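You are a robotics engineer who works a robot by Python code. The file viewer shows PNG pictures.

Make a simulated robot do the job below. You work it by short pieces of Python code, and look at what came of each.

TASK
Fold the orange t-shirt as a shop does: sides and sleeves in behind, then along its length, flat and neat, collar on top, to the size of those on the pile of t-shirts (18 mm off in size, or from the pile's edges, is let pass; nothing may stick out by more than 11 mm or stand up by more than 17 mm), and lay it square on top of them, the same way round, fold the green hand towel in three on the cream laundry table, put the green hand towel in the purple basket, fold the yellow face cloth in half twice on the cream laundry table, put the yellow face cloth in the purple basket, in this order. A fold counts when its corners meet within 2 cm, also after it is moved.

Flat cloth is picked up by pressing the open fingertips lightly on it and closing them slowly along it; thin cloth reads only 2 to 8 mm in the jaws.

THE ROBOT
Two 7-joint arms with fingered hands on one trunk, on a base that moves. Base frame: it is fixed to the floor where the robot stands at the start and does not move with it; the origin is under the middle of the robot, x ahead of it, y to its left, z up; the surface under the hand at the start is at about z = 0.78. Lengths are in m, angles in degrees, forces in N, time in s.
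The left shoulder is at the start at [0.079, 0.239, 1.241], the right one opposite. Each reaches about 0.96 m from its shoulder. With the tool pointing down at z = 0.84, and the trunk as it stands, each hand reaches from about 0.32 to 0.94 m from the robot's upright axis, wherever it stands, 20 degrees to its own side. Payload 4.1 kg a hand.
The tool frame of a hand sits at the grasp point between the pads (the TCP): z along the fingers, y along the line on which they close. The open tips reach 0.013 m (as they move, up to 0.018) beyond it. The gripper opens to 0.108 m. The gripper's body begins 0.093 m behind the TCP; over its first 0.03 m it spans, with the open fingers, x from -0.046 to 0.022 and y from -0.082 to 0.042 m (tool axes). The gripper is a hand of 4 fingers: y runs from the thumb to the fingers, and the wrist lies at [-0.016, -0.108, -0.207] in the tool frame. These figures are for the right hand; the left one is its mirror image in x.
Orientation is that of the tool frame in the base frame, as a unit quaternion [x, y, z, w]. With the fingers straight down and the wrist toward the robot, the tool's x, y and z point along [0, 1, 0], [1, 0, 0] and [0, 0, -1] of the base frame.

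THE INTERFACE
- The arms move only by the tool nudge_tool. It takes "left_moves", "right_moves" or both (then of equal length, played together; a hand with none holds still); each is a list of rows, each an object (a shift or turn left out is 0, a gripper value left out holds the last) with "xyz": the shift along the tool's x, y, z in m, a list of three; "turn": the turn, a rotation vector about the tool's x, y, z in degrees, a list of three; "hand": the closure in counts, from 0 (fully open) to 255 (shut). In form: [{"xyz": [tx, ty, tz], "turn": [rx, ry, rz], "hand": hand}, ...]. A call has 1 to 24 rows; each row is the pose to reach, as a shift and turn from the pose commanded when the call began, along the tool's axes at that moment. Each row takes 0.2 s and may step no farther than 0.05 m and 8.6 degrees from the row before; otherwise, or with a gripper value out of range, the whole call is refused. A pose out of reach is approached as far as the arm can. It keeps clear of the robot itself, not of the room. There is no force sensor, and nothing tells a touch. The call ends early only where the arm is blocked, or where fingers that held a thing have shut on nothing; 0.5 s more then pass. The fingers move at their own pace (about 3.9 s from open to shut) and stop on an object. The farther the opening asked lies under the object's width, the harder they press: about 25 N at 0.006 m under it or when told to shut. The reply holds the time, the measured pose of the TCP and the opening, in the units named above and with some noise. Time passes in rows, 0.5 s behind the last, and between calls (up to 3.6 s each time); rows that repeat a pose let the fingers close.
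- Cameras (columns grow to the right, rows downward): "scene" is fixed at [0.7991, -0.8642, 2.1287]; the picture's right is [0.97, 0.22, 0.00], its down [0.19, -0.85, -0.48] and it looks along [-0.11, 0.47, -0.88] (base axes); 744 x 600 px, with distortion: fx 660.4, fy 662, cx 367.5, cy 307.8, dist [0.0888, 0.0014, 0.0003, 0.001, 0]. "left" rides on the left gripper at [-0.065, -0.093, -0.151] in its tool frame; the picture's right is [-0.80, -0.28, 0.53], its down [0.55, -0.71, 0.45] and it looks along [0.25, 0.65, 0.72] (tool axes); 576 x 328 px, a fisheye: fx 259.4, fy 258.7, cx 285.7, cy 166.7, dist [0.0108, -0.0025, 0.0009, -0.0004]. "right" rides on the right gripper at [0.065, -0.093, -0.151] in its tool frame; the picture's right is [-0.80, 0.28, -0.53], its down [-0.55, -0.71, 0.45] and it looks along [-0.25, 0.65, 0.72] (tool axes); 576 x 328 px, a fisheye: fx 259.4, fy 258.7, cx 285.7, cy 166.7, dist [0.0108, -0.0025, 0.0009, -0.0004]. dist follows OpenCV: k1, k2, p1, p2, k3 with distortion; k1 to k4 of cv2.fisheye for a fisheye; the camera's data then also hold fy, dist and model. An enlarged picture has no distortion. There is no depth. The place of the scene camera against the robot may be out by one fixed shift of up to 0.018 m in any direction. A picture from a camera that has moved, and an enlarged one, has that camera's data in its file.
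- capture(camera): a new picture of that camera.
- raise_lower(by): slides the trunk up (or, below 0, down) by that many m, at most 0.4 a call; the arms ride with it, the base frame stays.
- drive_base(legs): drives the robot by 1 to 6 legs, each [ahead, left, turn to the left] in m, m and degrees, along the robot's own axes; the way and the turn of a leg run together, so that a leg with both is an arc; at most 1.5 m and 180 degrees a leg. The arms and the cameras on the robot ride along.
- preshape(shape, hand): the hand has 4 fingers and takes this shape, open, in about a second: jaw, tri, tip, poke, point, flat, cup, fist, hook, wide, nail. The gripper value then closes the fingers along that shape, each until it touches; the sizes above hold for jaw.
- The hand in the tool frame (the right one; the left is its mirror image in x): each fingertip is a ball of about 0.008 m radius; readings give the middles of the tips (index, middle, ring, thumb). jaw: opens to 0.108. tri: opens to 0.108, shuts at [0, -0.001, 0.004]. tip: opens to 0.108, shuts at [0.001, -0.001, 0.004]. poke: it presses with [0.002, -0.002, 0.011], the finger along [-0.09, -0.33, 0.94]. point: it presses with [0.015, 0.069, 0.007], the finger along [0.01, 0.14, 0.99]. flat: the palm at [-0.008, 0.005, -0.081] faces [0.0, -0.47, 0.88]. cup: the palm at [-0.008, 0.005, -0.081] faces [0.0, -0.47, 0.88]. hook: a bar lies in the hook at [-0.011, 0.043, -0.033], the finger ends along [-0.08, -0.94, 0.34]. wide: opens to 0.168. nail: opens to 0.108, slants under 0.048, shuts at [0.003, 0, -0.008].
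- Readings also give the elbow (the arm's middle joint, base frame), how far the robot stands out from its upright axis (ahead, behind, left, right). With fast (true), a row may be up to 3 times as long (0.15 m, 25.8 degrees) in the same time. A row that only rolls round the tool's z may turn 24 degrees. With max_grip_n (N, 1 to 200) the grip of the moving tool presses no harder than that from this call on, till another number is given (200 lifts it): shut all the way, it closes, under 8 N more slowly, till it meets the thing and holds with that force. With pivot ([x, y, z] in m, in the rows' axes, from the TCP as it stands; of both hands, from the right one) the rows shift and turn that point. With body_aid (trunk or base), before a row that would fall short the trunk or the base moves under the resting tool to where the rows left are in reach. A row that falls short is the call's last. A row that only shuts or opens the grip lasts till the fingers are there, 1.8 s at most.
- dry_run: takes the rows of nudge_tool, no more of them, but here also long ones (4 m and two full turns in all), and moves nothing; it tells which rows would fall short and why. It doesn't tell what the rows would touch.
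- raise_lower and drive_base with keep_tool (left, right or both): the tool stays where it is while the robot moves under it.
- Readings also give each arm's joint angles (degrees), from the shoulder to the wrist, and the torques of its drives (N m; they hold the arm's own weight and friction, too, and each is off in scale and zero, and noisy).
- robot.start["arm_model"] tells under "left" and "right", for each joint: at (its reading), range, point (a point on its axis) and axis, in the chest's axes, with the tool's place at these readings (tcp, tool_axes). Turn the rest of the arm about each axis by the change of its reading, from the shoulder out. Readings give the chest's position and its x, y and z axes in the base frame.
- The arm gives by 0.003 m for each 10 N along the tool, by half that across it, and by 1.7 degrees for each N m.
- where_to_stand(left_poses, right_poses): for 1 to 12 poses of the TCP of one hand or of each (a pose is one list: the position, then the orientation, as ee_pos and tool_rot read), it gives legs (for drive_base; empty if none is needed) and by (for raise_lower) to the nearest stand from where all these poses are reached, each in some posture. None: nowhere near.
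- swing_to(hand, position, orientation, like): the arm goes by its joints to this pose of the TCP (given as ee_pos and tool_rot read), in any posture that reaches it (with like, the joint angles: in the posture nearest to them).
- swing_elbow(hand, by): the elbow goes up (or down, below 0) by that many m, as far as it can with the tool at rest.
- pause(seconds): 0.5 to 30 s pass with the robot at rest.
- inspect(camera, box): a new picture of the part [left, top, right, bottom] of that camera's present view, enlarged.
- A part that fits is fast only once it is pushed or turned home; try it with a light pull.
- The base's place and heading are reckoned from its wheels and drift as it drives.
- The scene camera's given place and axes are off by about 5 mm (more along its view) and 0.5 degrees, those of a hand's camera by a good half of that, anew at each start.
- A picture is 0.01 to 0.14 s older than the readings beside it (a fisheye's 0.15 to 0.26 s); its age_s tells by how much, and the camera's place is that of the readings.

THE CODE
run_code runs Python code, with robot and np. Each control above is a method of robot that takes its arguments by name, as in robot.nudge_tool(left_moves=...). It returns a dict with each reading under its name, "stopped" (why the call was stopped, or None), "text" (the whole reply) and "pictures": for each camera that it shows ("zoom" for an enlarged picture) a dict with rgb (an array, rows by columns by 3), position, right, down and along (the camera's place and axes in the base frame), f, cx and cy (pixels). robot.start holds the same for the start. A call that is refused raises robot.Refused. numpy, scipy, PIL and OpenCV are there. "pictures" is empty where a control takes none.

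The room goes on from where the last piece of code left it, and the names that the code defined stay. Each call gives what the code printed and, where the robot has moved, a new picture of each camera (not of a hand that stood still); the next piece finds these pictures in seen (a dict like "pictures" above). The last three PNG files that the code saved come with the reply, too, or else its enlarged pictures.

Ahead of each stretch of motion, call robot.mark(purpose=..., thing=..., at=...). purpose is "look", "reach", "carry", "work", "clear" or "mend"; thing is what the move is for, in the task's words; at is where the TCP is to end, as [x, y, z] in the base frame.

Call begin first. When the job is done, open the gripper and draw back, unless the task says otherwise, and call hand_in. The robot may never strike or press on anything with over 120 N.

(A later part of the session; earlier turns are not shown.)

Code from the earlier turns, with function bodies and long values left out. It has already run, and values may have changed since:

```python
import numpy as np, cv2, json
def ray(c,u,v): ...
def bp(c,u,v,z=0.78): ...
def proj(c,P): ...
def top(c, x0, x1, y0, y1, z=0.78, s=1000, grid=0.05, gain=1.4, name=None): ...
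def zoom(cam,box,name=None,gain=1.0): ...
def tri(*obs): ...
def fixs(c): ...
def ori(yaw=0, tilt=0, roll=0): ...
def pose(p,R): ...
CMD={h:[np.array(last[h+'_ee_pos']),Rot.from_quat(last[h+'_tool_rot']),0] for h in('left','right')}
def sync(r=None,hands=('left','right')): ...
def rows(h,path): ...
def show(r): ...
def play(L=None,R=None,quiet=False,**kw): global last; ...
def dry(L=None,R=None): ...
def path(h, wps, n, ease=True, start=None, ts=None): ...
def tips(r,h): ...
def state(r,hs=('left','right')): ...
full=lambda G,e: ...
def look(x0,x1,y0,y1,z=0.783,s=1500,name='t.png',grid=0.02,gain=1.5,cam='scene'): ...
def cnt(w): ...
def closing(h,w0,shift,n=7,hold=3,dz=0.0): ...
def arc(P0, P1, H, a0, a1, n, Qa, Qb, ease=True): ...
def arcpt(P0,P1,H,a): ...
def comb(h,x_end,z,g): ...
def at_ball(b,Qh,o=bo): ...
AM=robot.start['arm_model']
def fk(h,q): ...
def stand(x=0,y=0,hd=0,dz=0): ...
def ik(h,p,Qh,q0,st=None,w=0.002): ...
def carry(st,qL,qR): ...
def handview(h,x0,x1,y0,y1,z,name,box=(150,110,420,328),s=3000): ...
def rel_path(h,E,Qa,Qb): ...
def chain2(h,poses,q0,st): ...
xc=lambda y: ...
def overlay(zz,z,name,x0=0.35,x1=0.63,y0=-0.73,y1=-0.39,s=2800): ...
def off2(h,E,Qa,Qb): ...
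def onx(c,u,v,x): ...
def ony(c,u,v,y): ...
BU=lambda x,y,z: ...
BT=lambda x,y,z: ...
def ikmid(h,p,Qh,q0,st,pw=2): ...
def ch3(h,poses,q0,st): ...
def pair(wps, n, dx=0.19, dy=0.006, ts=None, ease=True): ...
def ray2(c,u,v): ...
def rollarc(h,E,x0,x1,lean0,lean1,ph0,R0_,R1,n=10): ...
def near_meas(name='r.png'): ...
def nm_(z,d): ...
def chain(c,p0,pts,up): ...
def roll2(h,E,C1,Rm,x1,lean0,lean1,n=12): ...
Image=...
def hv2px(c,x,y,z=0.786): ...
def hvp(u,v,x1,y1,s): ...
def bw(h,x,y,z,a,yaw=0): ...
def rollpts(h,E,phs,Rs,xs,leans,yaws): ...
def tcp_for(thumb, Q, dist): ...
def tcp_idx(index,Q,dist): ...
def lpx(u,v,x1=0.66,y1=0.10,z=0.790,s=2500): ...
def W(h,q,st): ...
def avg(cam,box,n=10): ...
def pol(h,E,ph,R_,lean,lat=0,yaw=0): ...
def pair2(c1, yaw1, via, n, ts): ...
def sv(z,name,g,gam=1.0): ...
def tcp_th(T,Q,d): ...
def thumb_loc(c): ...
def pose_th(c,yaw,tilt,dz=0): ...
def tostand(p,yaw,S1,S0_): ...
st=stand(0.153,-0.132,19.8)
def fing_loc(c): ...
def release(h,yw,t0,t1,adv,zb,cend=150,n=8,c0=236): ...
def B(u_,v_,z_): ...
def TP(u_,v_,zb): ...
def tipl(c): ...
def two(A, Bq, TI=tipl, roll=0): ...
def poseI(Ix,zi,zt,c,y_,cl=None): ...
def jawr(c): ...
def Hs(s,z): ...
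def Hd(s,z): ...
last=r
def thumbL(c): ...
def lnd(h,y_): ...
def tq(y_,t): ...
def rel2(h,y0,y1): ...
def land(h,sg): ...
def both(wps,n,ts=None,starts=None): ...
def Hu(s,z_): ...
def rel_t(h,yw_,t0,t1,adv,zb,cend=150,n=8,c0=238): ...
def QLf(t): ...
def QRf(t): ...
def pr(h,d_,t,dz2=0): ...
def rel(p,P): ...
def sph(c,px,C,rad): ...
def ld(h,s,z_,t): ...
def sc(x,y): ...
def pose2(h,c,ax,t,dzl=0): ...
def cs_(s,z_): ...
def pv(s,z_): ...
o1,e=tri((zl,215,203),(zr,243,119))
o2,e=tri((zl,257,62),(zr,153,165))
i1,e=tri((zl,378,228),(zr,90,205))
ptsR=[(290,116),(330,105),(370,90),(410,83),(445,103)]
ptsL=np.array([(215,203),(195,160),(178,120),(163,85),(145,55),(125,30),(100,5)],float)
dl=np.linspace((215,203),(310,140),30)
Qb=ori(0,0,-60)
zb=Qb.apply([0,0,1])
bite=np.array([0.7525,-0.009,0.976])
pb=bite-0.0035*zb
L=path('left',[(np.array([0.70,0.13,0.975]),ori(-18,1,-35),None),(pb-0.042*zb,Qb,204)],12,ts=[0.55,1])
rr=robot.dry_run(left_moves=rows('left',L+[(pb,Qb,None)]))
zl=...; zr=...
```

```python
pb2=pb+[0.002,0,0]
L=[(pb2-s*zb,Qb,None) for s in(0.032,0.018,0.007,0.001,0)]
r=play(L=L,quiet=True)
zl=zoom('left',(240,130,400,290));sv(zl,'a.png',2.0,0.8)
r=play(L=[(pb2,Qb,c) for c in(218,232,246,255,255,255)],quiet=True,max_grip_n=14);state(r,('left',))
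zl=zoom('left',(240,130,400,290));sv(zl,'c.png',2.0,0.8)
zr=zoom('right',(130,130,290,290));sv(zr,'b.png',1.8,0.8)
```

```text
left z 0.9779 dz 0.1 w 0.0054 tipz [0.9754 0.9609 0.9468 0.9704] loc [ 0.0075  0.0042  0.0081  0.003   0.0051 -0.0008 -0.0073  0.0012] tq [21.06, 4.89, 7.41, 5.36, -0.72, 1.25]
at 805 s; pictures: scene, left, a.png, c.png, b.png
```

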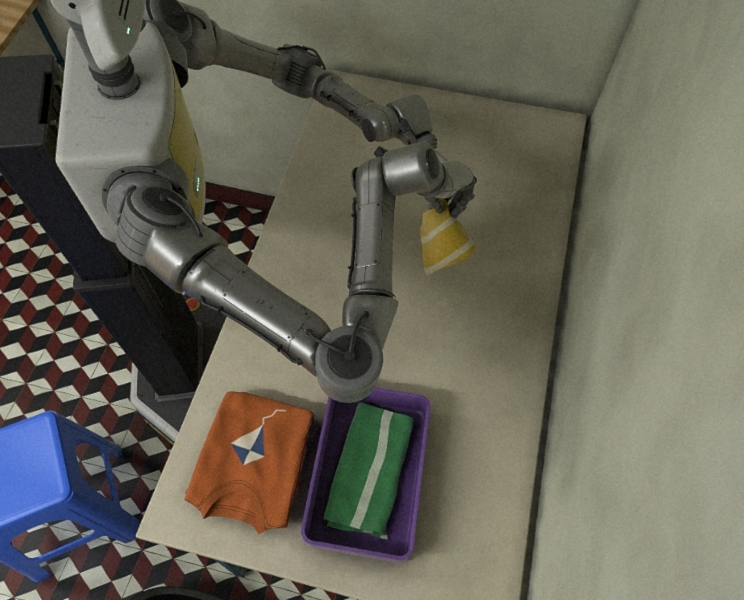

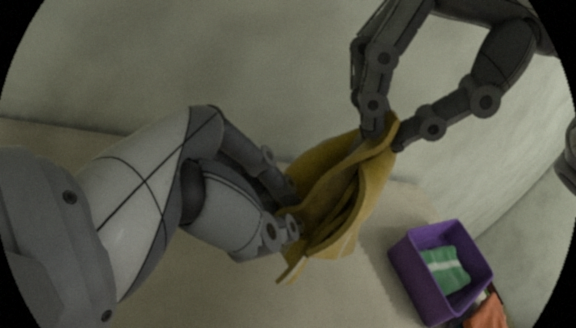

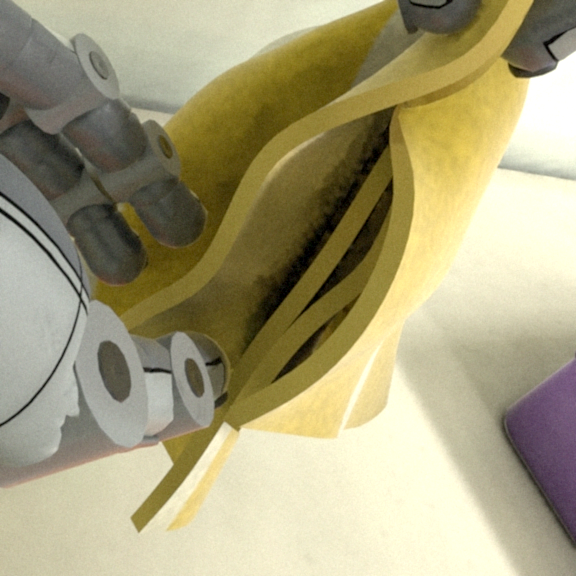

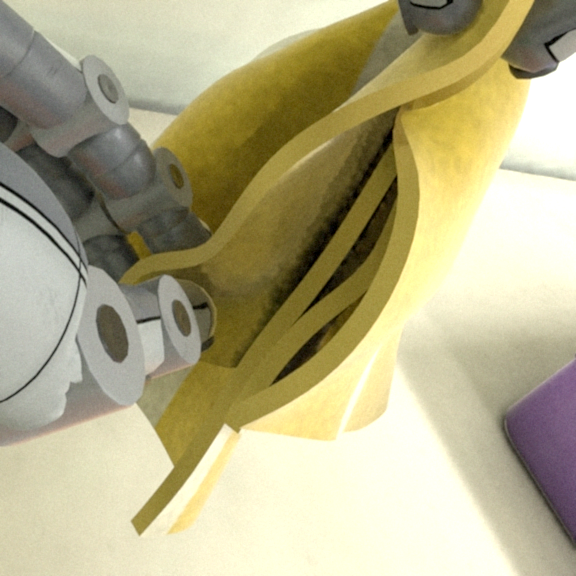

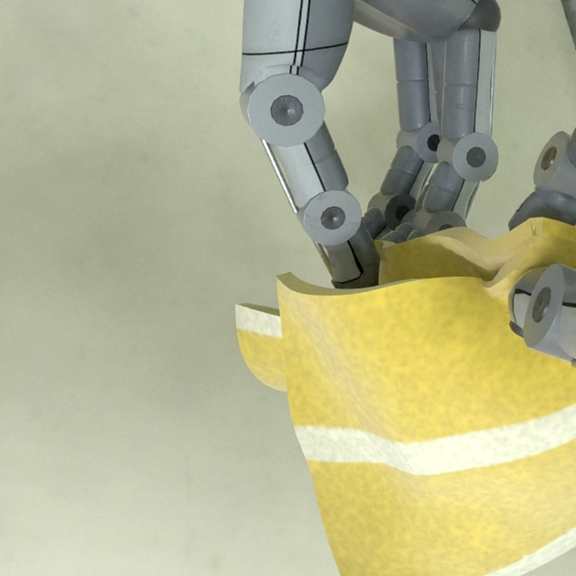

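```python
import inspect as _insp, linecache
c=fixs(robot.capture(camera='scene')['pictures']['scene']); Image.fromarray(c['rgb']).save('a.png')
print(proj(c,[[0.7545,-0.006,0.978],[0.76,-0.04,1.07]]))
l=robot.capture(camera='left')['pictures']['left']; r_=robot.capture(camera='right')['pictures']['right']
Image.fromarray(np.vstack([l['rgb'],r_['rgb']])).resize((1152,1312)).save('b.png')
uv=proj(c,[[0.7545,-0.02,0.98]])[0]
z=avg('scene',[uv[0]-100,uv[1]-80,uv[0]+100,uv[1]+80],4); sv(z,'c.png',1.3)
print(last['text'])
```

```text
[[438.5937 219.106 ]
 [442.7773 205.3298]]
clock: 804.5
left_ee_pos: [0.7547, -0.0042, 0.9779]
left_tool_rot: [0.611, 0.613, -0.353, 0.354]
left_grip_width: 0.0054
left_shape: jaw
left_fingertips: [[-0.0088, 0.0075, 0.0042], [0.0086, 0.0081, 0.003], [0.0271, 0.0051, -0.0008], [-0.0013, -0.0073, 0.0012]]
left_joint angles: [39.1, 28.8, -44.4, 107.1, 58.5, -42.0, 62.5]
left_joint torques: [21.06, 4.89, 7.41, 5.36, -0.72, 1.25, -0.06]
left_elbow: [0.345, 0.337, 0.994]
right_ee_pos: [0.7607, -0.0391, 1.0688]
right_tool_rot: [0.335, 0.942, 0.001, 0.001]
right_grip_width: 0.0074
right_shape: jaw
right_fingertips: [[0.0097, 0.0102, 0.0041], [-0.01, 0.0097, 0.0037], [-0.0268, 0.0059, -0.0006], [0.0008, -0.008, 0.0023]]
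right_joint angles: [62.4, 57.6, -54.0, 127.7, 57.7, -74.4, 50.6]
right_joint torques: [25.26, 8.7, 13.01, 0.68, -0.77, 0.53, 0.04]
right_elbow: [0.667, -0.467, 1.198]
left joints allow a turn about the tool's z of: [20.0, -140.0]
trunk travel left (down, up): [-0.747, 0.193]
robot x, y, heading: [0.1531, -0.1318, 19.8]
stands out: [0.68, 0.29, 0.45, 0.57]
chest position: [0.1563, -0.1289, 1.2399]
chest axes: [[0.941, 0.3385, -0.0043], [-0.3385, 0.941, 0.0005], [0.0042, 0.0009, 1.0]]
at 805 s; pictures: a.png, b.png, c.png
```

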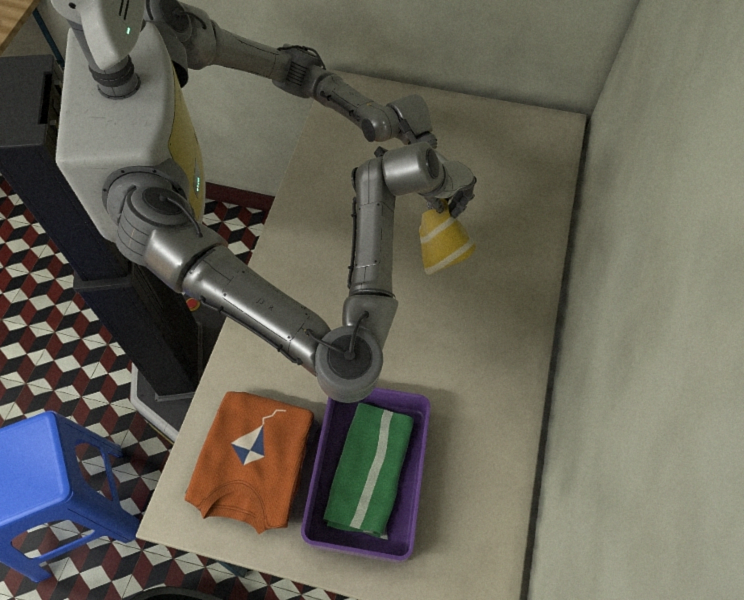

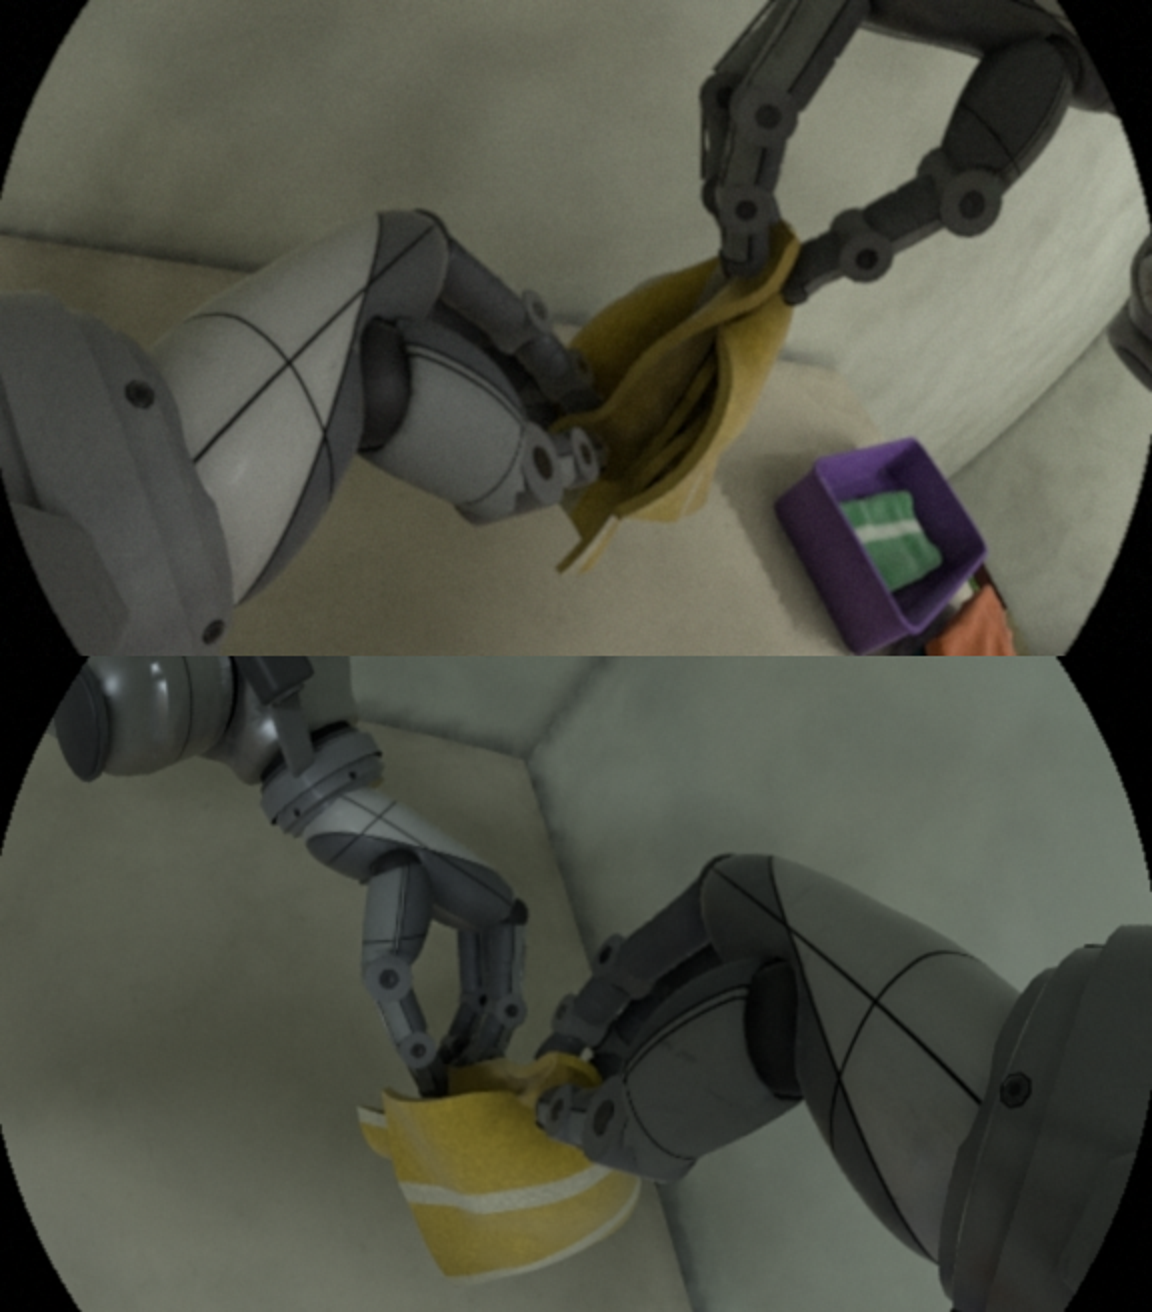

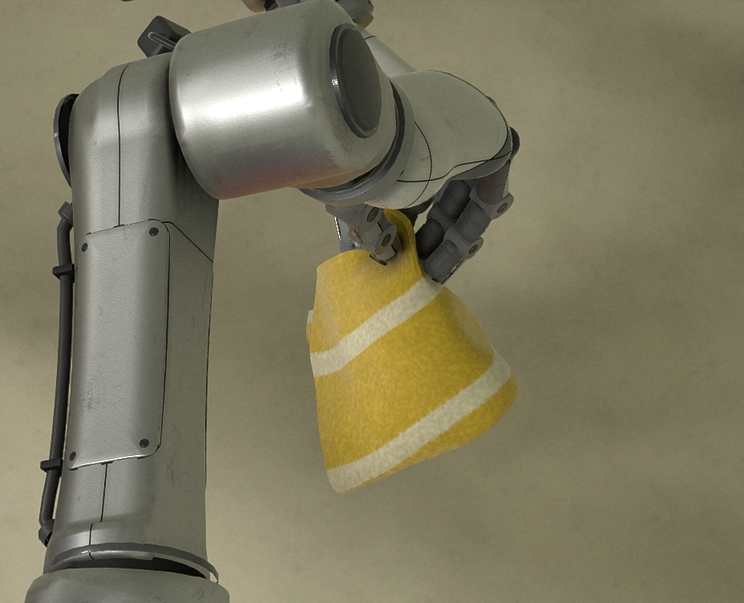

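```python
sR=[CMD['right'][0].copy(),CMD['right'][1],150]
Lp=path('left',[((0.765,0.06,1.03),ori(0,0,-42),None),((0.78,0.13,1.145),ori(0,0,-8),None)],14)
Rp=path('right',[((0.755,-0.09,1.10),ori(40,0,12),None),((0.75,-0.16,1.02),ori(10,0,50),None)],14,start=sR)
d=robot.dry_run(left_moves=rows('left',Lp),right_moves=rows('right',Rp));print(d['text'])
q=np.array(last['left_joint angles']);
for p,Q,_ in Lp[1::3]+[Lp[-1]]:
    q,e,el=ik('left',p,Q,q,st);print(np.round(q),round(e,3),el)
q=np.array(last['right_joint angles']);
for p,Q,_ in Rp[1::3]+[Rp[-1]]:
    q,e,el=ik('right',p,Q,q,st);print(np.round(q),round(e,3),el)
print(AM['left']['range'],AM['right']['range'])
```

```text
every row is in reach
left fingertips at the last pose, as now bent (base frame): [[0.787, 0.122, 1.142], [0.787, 0.14, 1.141], [0.784, 0.159, 1.141], [0.772, 0.131, 1.143]]
right fingertips at the last pose, as now bent (base frame): [[0.76, -0.149, 1.024], [0.761, -0.161, 1.009], [0.759, -0.175, 0.999], [0.742, -0.158, 1.019]]
[ 42.  31. -44. 107.  60. -46.  63.] 0.0 [0.3551 0.3494 1.0133]
[ 49.  36. -44. 109.  60. -54.  63.] 0.0 [0.372  0.3754 1.0606]
[ 58.  40. -46. 110.  60. -65.  63.] 0.0 [0.3961 0.3909 1.1219]
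[ 68.  42. -49. 109.  61. -75.  60.] 0.0 [0.4182 0.392  1.1803]
[ 74.  42. -51. 108.  62. -81.  58.] 0.0 [0.4328 0.3853 1.2196]
[ 74.  42. -51. 108.  62. -81.  58.] 0.0 [0.4328 0.3853 1.2196]
[ 62.  60. -51. 128.  62. -74.  53.] 0.0 [ 0.6614 -0.4875  1.2035]
[ 57.  67. -45. 131.  67. -70.  60.] 0.0 [ 0.6371 -0.5325  1.2095]
[ 41.  73. -36. 135.  62. -58.  72.] 0.001 [ 0.5879 -0.5898  1.1857]
[ 23.  72. -27. 136.  52. -48.  83.] 0.001 [ 0.5341 -0.6227  1.1339]
[ 10.  65. -22. 135.  44. -44.  88.] 0.0 [ 0.4898 -0.6271  1.0761]
[ 10.  65. -22. 135.  44. -44.  88.] 0.0 [ 0.4898 -0.6271  1.0761]
[[-66.0, 170.0], [-23.0, 147.0], [-147.0, 147.0], [2.0, 144.0], [-164.0, 164.0], [-115.0, 115.0], [-172.0, 172.0]] [[-66.0, 170.0], [-23.0, 147.0], [-147.0, 147.0], [2.0, 144.0], [-164.0, 164.0], [-115.0, 115.0], [-172.0, 172.0]]
at 805 s; pictures: scene
```

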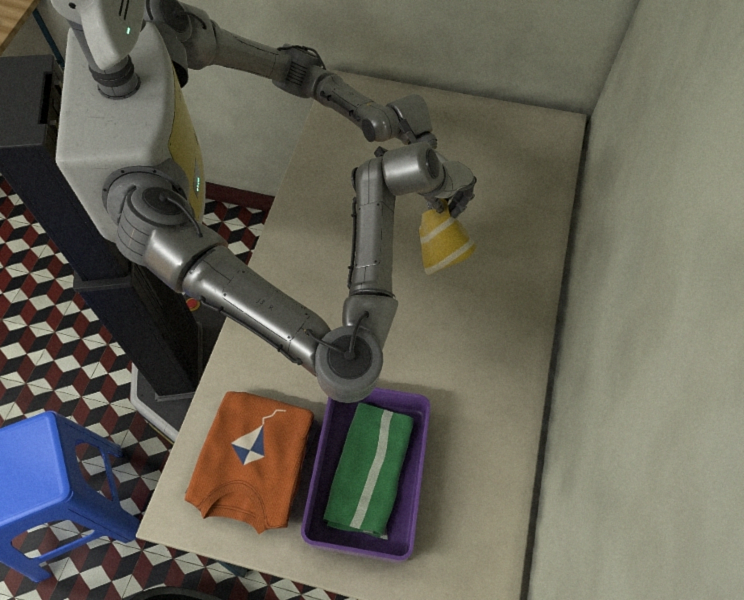

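```python
robot.mark(purpose='mend',thing='yellow face cloth',at=[0.78,0.13,1.145])
holdL=[(CMD['left'][0].copy(),CMD['left'][1],None)]
openR=[(CMD['right'][0].copy(),CMD['right'][1],150)]
r=play(holdL+Lp,openR+Rp,quiet=True);state(r)
c=fixs(robot.capture(camera='scene')['pictures']['scene'])
uv=proj(c,[[0.78,0.12,0.98]])[0]
zs=fixs(avg('scene',[uv[0]-90,uv[1]-90,uv[0]+90,uv[1]+70],4)); sv(zs,'c.png',1.3)
rc=robot.capture(camera='right')['pictures']['right'];print(proj(rc,[[0.78,0.13,1.14],[0.78,0.13,0.79]]))
```

```text
left z 1.1449 dz -0.1 w 0.0022 tipz [1.134  1.1322 1.1331 1.1359] loc [ 0.0075  0.0042  0.007   0.0033  0.0034  0.     -0.0073  0.0012] tq [24.63, 8.09, 9.43, -0.12, -1.34, 0.74]
  right z 1.0192 dz -0.8 w 0.0458 tipz [1.0153 1.001  0.9911 1.0067] loc [ 0.0306  0.0042  0.0291  0.0038  0.0293 -0.0002 -0.0318  0.0031] tq [13.1, 15.43, 11.82, 3.38, -0.6, 1.07]
[[ 84.5173  87.4796]
 [198.6385 236.1478]]
at 810 s; pictures: scene, right, left, c.png
```

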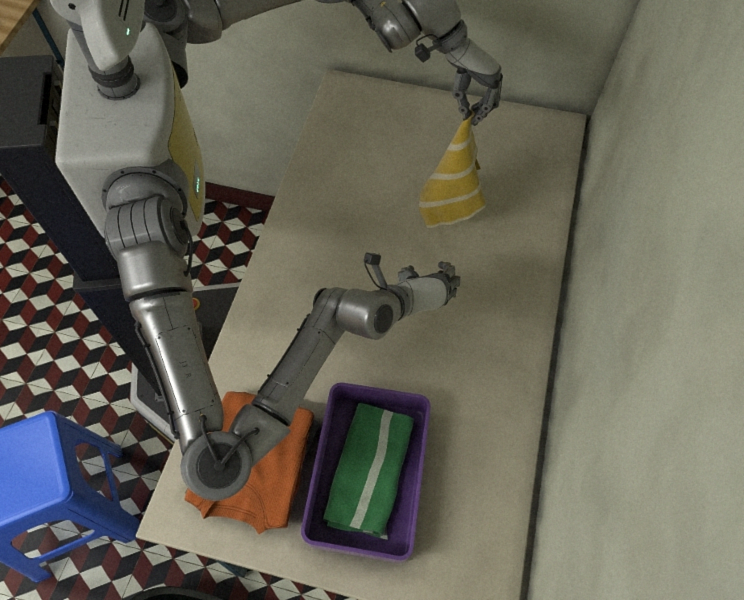

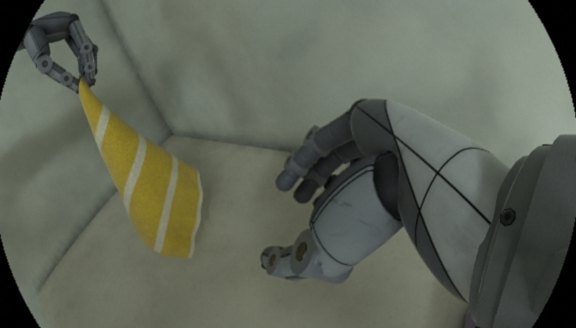

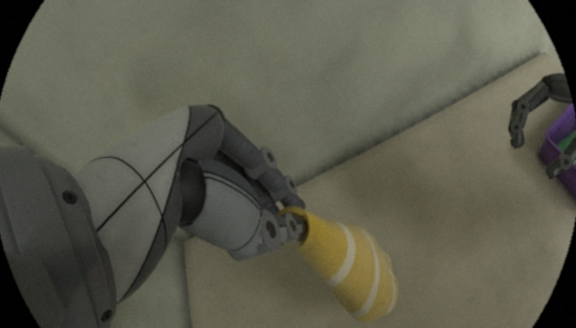

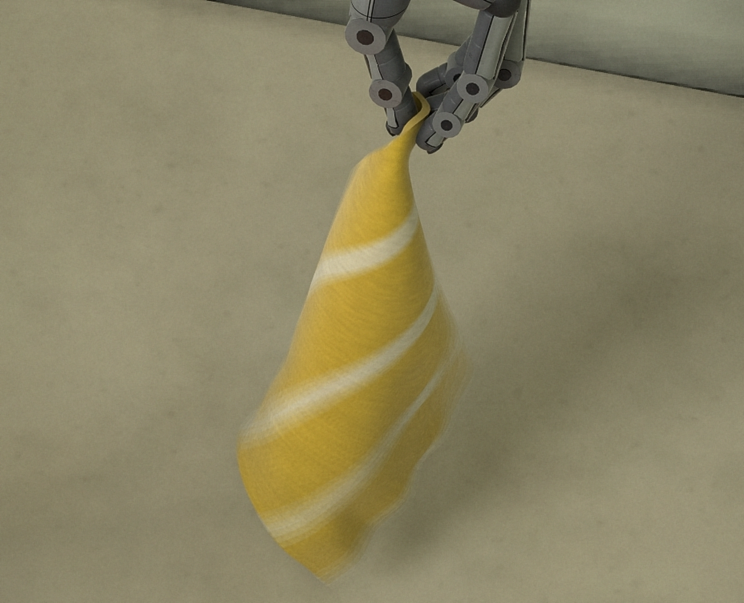

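```python
c=fixs(robot.capture(camera='scene')['pictures']['scene'])
uv=proj(c,[[0.78,0.12,0.98]])[0]
zs=fixs(avg('scene',[uv[0]-80,uv[1]-80,uv[0]+80,uv[1]+60],1)); sv(zs,'a.png',1.4)
zr=avg('right',[40,50,280,290],1); sv(zr,'b.png',1.8)
zl=avg('left',[240,170,440,328],1); sv(zl,'c.png',1.8)
```

```text
at 814 s; pictures: a.png, b.png, c.png
```

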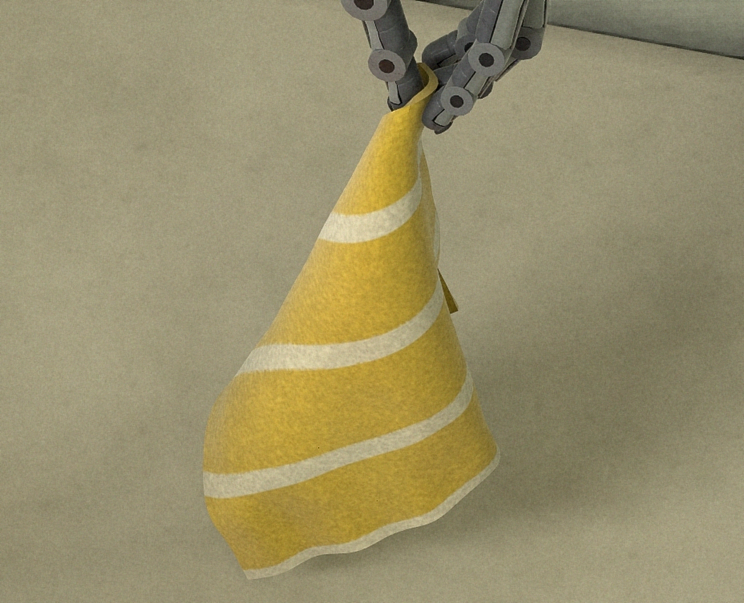

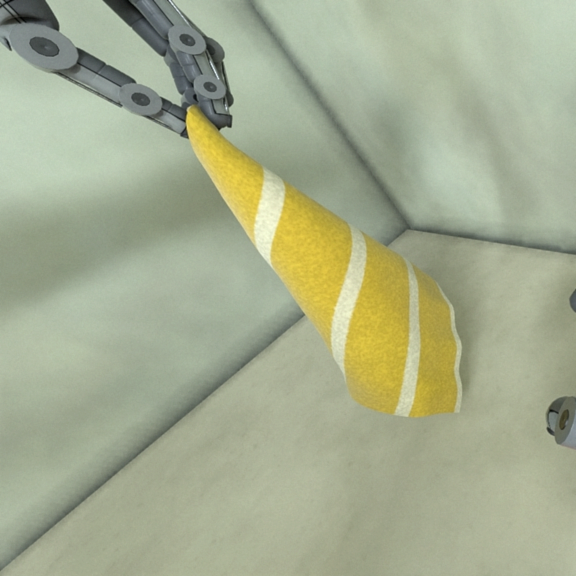

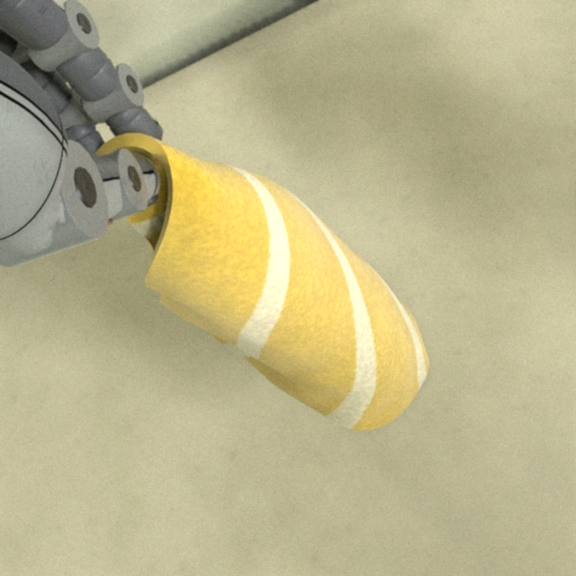

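```python
for zz_ in (0.88,0.90,0.92): print(bp(zs,455,311,zz_))
print('low',tri((zs,248,577),(zr,461,412)))
p=bp(zs,450,290,0.90);uv=proj(c,[p])[0]
z2=fixs(avg('scene',[uv[0]-30,uv[1]-35,uv[0]+30,uv[1]+25],8)); sv(z2,'a.png',1.7)
zl=avg('left',[270,200,380,328],8); sv(zl,'b.png',1.7)
for P in ([0.78,0.13,0.895],[0.75,0.16,0.895],[0.80,0.17,0.895]): print(proj(zl,[P]))
```

```text
[0.8176 0.2395 0.88  ]
[0.8173 0.2217 0.9   ]
[0.8169 0.204  0.92  ]
low (array([0.7398, 0.0492, 0.8449]), array([0.0096, 0.0096]))
[[381.042  289.9409]]
[[347.173  398.9934]]
[[273.6088 282.2069]]
at 816 s; pictures: a.png, b.png
```

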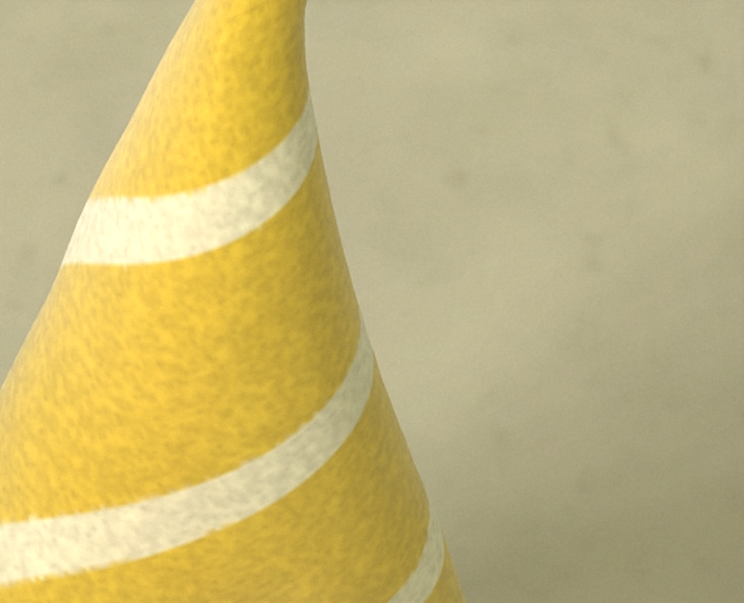

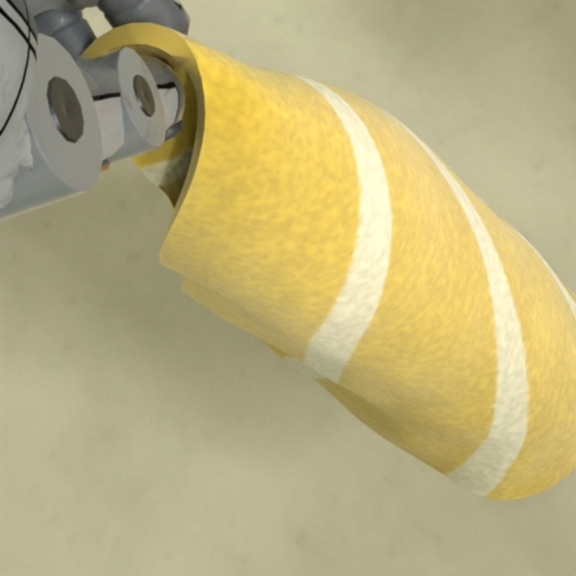

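```python
Lp1=path('left',[((0.875,0.08,1.135),ori(5,0,-5),None)],7)
s1=[Lp1[-1][0],Lp1[-1][1],255]
Lp2=path('left',[((0.82,0.083,1.10),ori(5,0,0),None),((0.75,0.087,1.05),ori(5,0,0),None),((0.675,0.091,0.975),ori(5,3,0),None),((0.605,0.095,0.89),ori(5,6,0),None),((0.545,0.10,0.805),ori(5,8,0),None)],17,start=s1)
d=robot.dry_run(left_moves=rows('left',Lp1+Lp2));print(d['text'])
q=np.array(last['left_joint angles']);
for p,Q,_ in (Lp1+Lp2)[2::3]:
    q,e,el=ik('left',p,Q,q,st);print(np.round(q),round(e,3),el)
```

```text
every row is in reach
left fingertips at the last pose, as now bent (base frame): [[0.554, 0.093, 0.802], [0.551, 0.112, 0.802], [0.546, 0.128, 0.805], [0.538, 0.1, 0.801]]
[ 78.  37. -54.  99.  59. -80.  59.] 0.0 [0.462  0.3527 1.2274]
[ 82.  30. -58.  88.  57. -79.  58.] 0.0 [0.4932 0.307  1.2359]
[ 80.  30. -59.  93.  54. -81.  61.] 0.0 [0.4893 0.3127 1.227 ]
[ 74.  35. -62. 109.  48. -86.  69.] 0.0 [0.46   0.349  1.1936]
[ 63.  40. -66. 124.  37. -88.  77.] 0.0 [0.4138 0.382  1.1386]
[ 51.  42. -74. 132.  19. -87.  81.] 0.0 [0.357  0.3986 1.0778]
[ 40.  44. -81. 133.   1. -83.  84.] 0.0 [0.2971 0.4038 1.0308]
[ 33.  45. -86. 130. -10. -78.  86.] 0.0 [0.2541 0.4036 1.0065]
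at 816 s; pictures: scene
```

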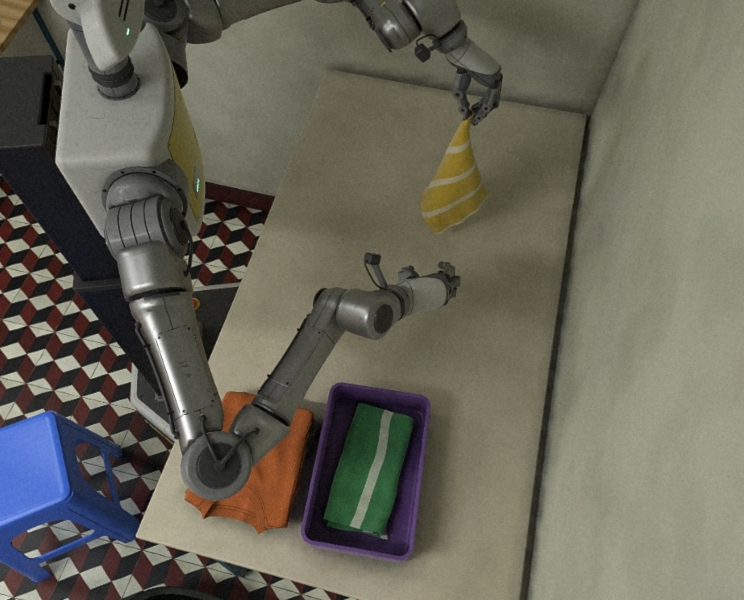

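```python
robot.mark(purpose='mend',thing='yellow face cloth',at=[0.545,0.10,0.805])
r=play(Lp1+Lp2[:11],None,quiet=True);state(r,('left',));print(CMD['left'][0])
uv=proj(c,[[0.76,0.08,0.86]])[0]
zs=fixs(avg('scene',[uv[0]-90,uv[1]-80,uv[0]+90,uv[1]+70],1)); sv(zs,'a.png',1.4)
```

```text
left z 0.9283 dz 0.3 w 0.0022 tipz [0.9167 0.9176 0.9206 0.9185] loc [ 0.0075  0.0042  0.007   0.0033  0.0034  0.     -0.0073  0.0012] tq [18.38, 6.91, 7.42, 3.36, -1.44, 0.23]
[0.6348 0.0932 0.928 ]
at 821 s; pictures: scene, left, a.png
```

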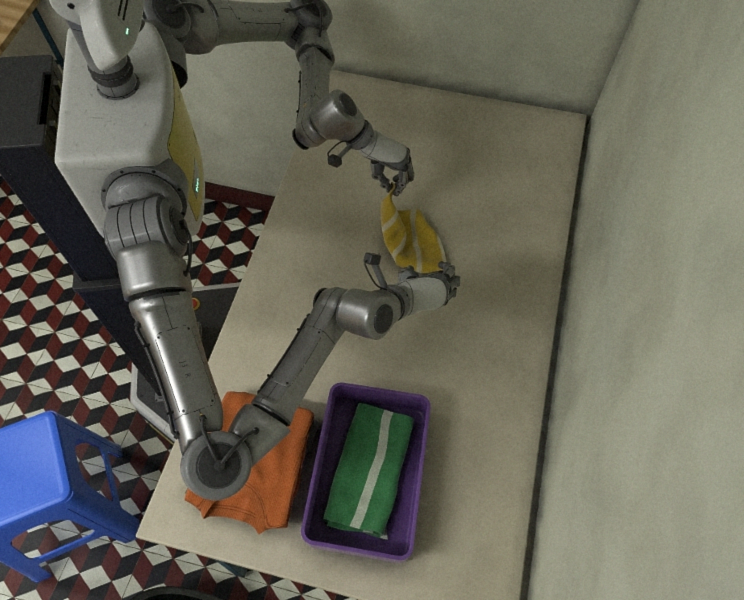

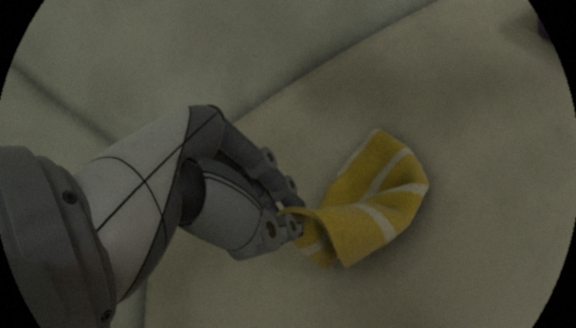

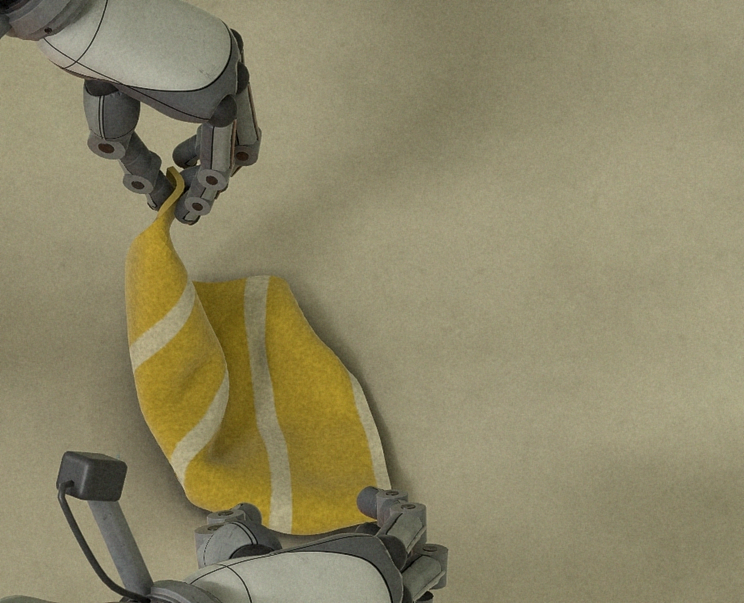

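```python
zl=avg('left',[270,110,450,290],6); sv(zl,'b.png',2.0)
rc=robot.capture(camera='right')['pictures']['right'];Image.fromarray(np.clip(rc['rgb']*1.8,0,255).astype(np.uint8)).resize((1152,656)).save('c.png')
zz=look(0.55,0.90,-0.15,0.25,z=0.787,s=1800,name='a.png',gain=1.5)
```

```text
at 821 s; pictures: b.png, c.png, a.png
```

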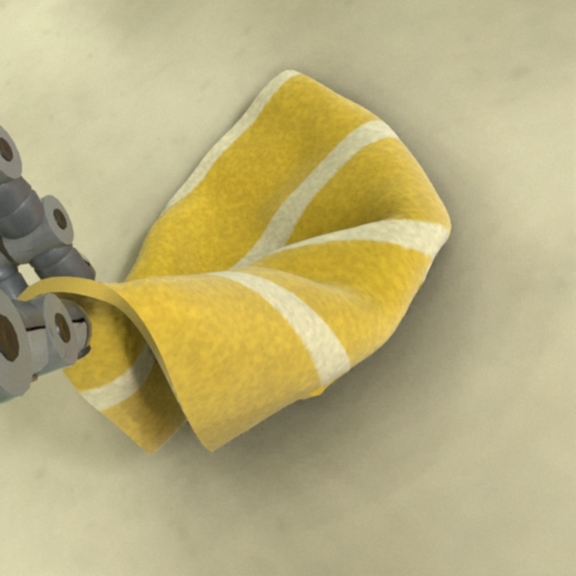

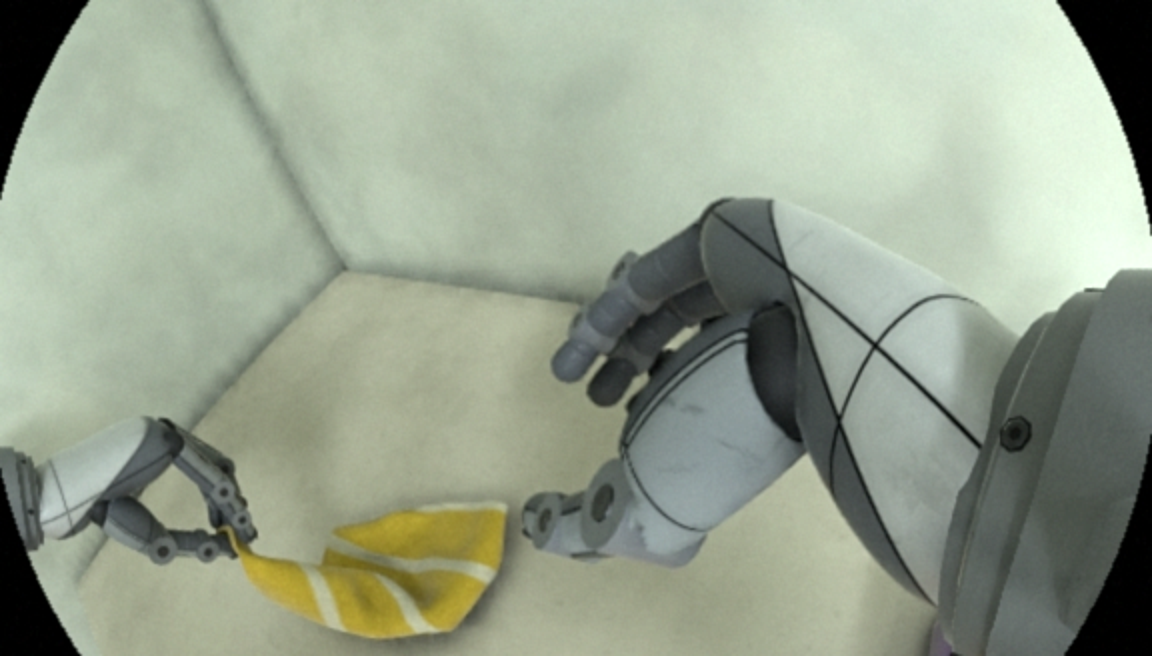

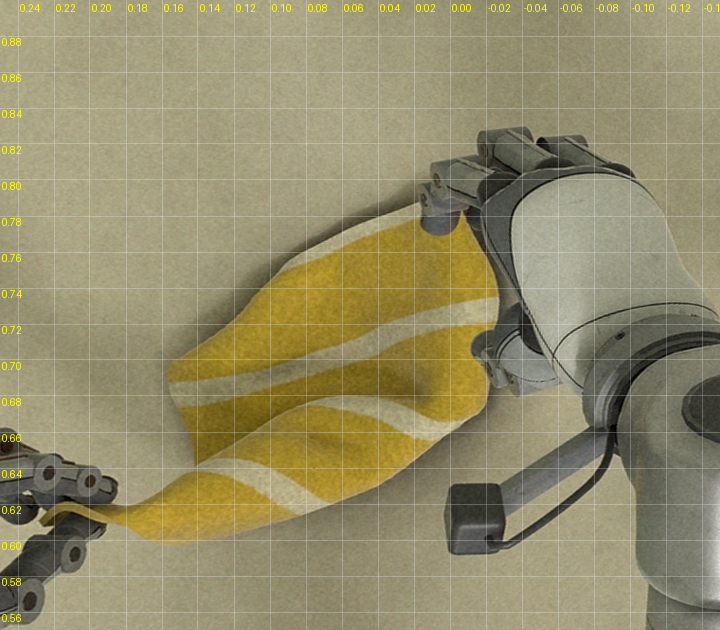

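```python
zr=avg('right',[100,225,280,328],6); sv(zr,'b.png',2.0)
for nm,(u,v) in dict(tip=(320,395),whiteA=(290,71),P1=(165,210),kinkY=(210,451),kinkS=(155,452),foldR=(450,232),s1=(390,128)).items():
    print(nm,[bp(zl,u,v,z_).round(3) for z_ in (0.785,0.80,0.83,0.87)])
I=top(zl,0.55,0.90,-0.15,0.25,z=0.787,s=1800,grid=0.02,gain=2,name='a.png')
```

```text
tip [array([0.636, 0.057, 0.785]), array([0.63 , 0.055, 0.8  ]), array([0.62 , 0.051, 0.83 ]), array([0.606, 0.046, 0.87 ])]
whiteA [array([ 0.799, -0.003,  0.785]), array([ 0.785, -0.002,  0.8  ]), array([0.757, 0.001, 0.83 ]), array([0.72 , 0.004, 0.87 ])]
P1 [array([0.756, 0.089, 0.785]), array([0.744, 0.086, 0.8  ]), array([0.721, 0.079, 0.83 ]), array([0.69 , 0.069, 0.87 ])]
kinkY [array([0.631, 0.109, 0.785]), array([0.626, 0.104, 0.8  ]), array([0.616, 0.095, 0.83 ]), array([0.603, 0.083, 0.87 ])]
kinkS [array([0.64 , 0.133, 0.785]), array([0.634, 0.127, 0.8  ]), array([0.623, 0.115, 0.83 ]), array([0.608, 0.1  , 0.87 ])]
foldR [array([ 0.676, -0.019,  0.785]), array([ 0.669, -0.016,  0.8  ]), array([ 0.654, -0.012,  0.83 ]), array([ 0.634, -0.007,  0.87 ])]
s1 [array([ 0.735, -0.025,  0.785]), array([ 0.725, -0.023,  0.8  ]), array([ 0.704, -0.018,  0.83 ]), array([ 0.676, -0.011,  0.87 ])]
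at 821 s; pictures: b.png, a.png
```

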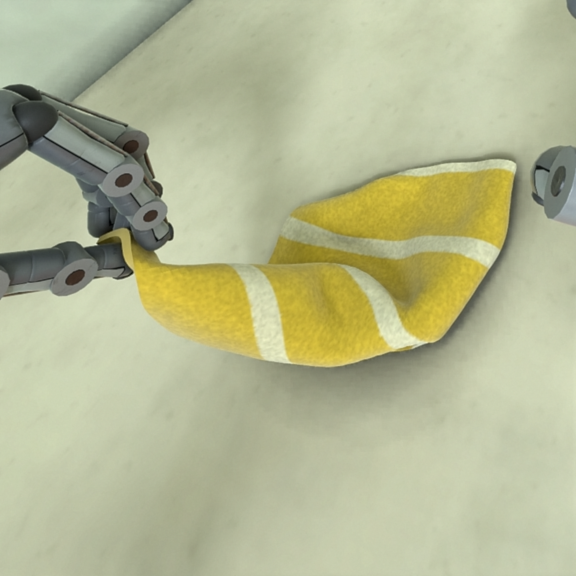

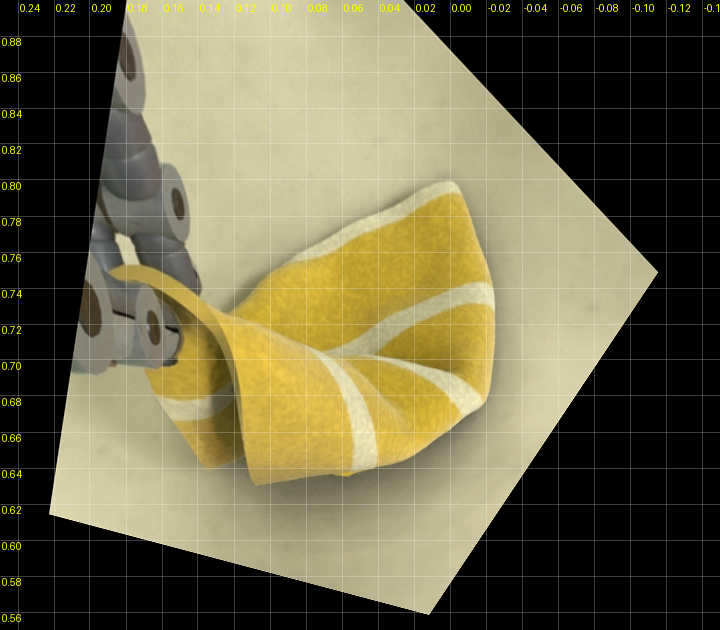

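```python
robot.mark(purpose='mend',thing='yellow face cloth',at=[0.735,0.155,0.935])
Lp=path('left',[((0.735,0.155,0.935),ori(5,0,0),None)],7)
r=play(Lp,None,quiet=True);state(r,('left',))
zl=avg('left',[270,148,450,328],6); sv(zl,'b.png',2.0)
zr=avg('right',[100,190,280,328],6); sv(zr,'c.png',2.0)
zz=look(0.55,0.90,-0.15,0.30,z=0.787,s=1800,name='a.png',gain=1.5)
```

```text
left z 0.935 dz 0.0 w 0.0019 tipz [0.9228 0.9237 0.9269 0.9258] loc [ 0.0075  0.0042  0.007   0.0033  0.0034  0.     -0.0073  0.0012] tq [22.01, 8.41, 9.0, 2.03, -1.43, 0.37]
at 823 s; pictures: scene, left, b.png, c.png, a.png
```

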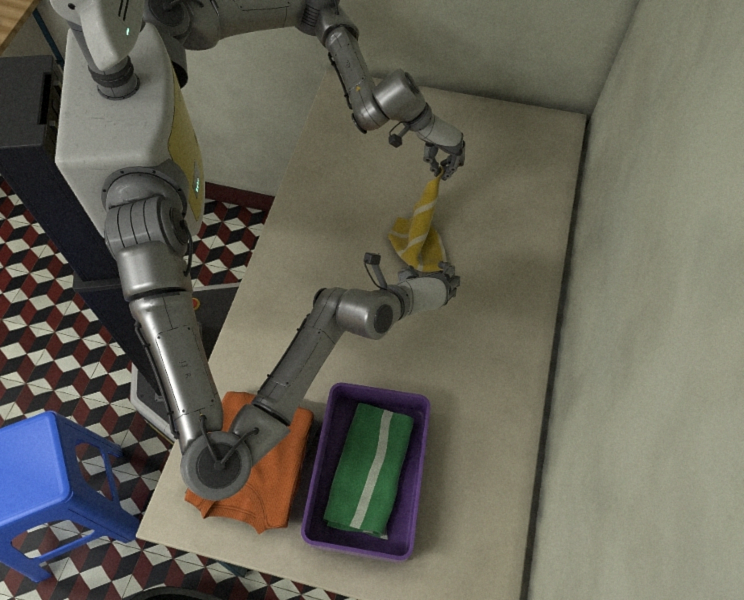

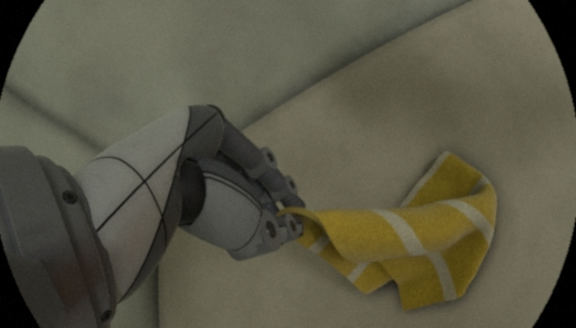

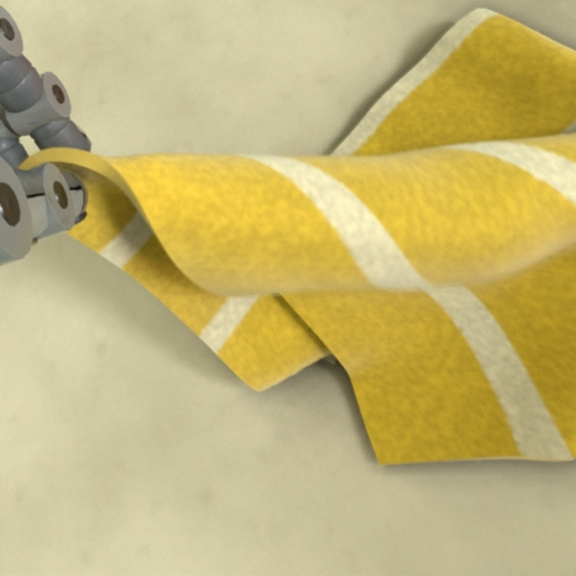

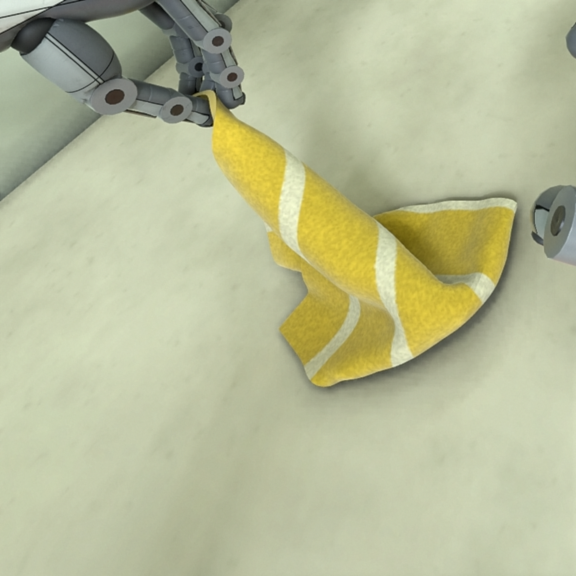

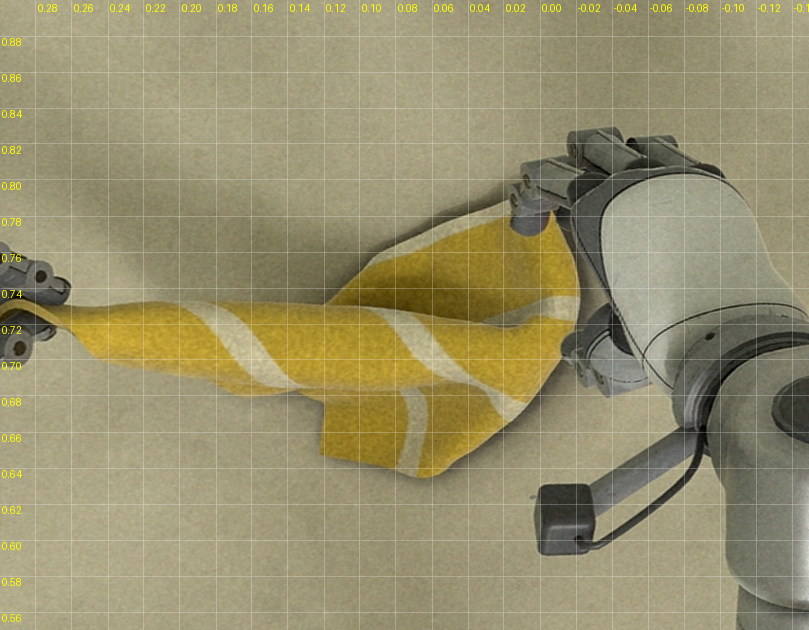

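```python
print(bp(zl,379,463,0.784),bp(zl,520,460,0.786),bp(zl,352,378,0.786),bp(zl,330,361,0.784))
Rp=path('right',[((0.675,-0.06,0.96),ori(45,0,20),170),((0.648,0.07,0.85),ori(77,1.6,0),175)],14)
Lp=path('left',[((0.765,0.175,0.935),ori(0,0,-20),None)],14)
d=robot.dry_run(left_moves=rows('left',Lp),right_moves=rows('right',Rp));print(d['text'])
q=np.array(last['right_joint angles']);
for p,Q,_ in Rp[1::3]+[((0.656,0.086,0.794),ori(77,1.6),0),((0.66,0.0,0.95),ori(100,0),0),((0.74,-0.12,1.045),ori(118,0),0),((0.63,-0.08,0.93),ori(118,0),0),((0.52,-0.04,0.81),ori(120,0),0)]:
    q,e,el=ik('right',p,Q,q,st);print(np.round(q),round(e,3),el)
```

```text
[0.6492 0.126  0.784 ] [0.6396 0.0823 0.786 ] [0.677 0.121 0.786] [0.6852 0.1262 0.784 ]
every row is in reach
left fingertips at the last pose, as now bent (base frame): [[0.773, 0.167, 0.934], [0.772, 0.185, 0.928], [0.768, 0.202, 0.925], [0.758, 0.175, 0.933]]
right fingertips at the last pose, as now bent (base frame): [[0.647, 0.102, 0.846], [0.665, 0.098, 0.846], [0.682, 0.094, 0.85], [0.644, 0.04, 0.845]]
[ 17.  69. -31. 136.  43. -42.  86.] 0.0 [ 0.5153 -0.6255  1.1067]
[ 30.  65. -44. 137.  46. -53.  72.] 0.0 [ 0.5668 -0.5812  1.1055]
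[ 42.  55. -57. 133.  44. -60.  57.] 0.0 [ 0.6158 -0.5054  1.0878]
[ 46.  44. -66. 125.  38. -59.  44.] 0.0 [ 0.6337 -0.4374  1.0627]
[ 49.  37. -73. 116.  36. -56.  35.] 0.0 [ 0.6407 -0.3863  1.0517]
[ 47.  33. -75. 107.  33. -51.  32.] 0.0 [ 0.626  -0.3684  1.0247]
[ 59.  52. -65. 125.  73. -54.   2.] 0.001 [ 0.6685 -0.4466  1.1555]
[ 59.  64. -45. 113. 111. -74. -40.] 0.001 [ 0.6497 -0.5114  1.2084]
[ 47.  57. -53. 129.  88. -63. -26.] 0.001 [ 0.6314 -0.5058  1.123 ]
[ 34.  43. -65. 131.  59. -62. -18.] 0.001 [ 0.5811 -0.4686  1.007 ]
at 823 s; pictures: scene
```

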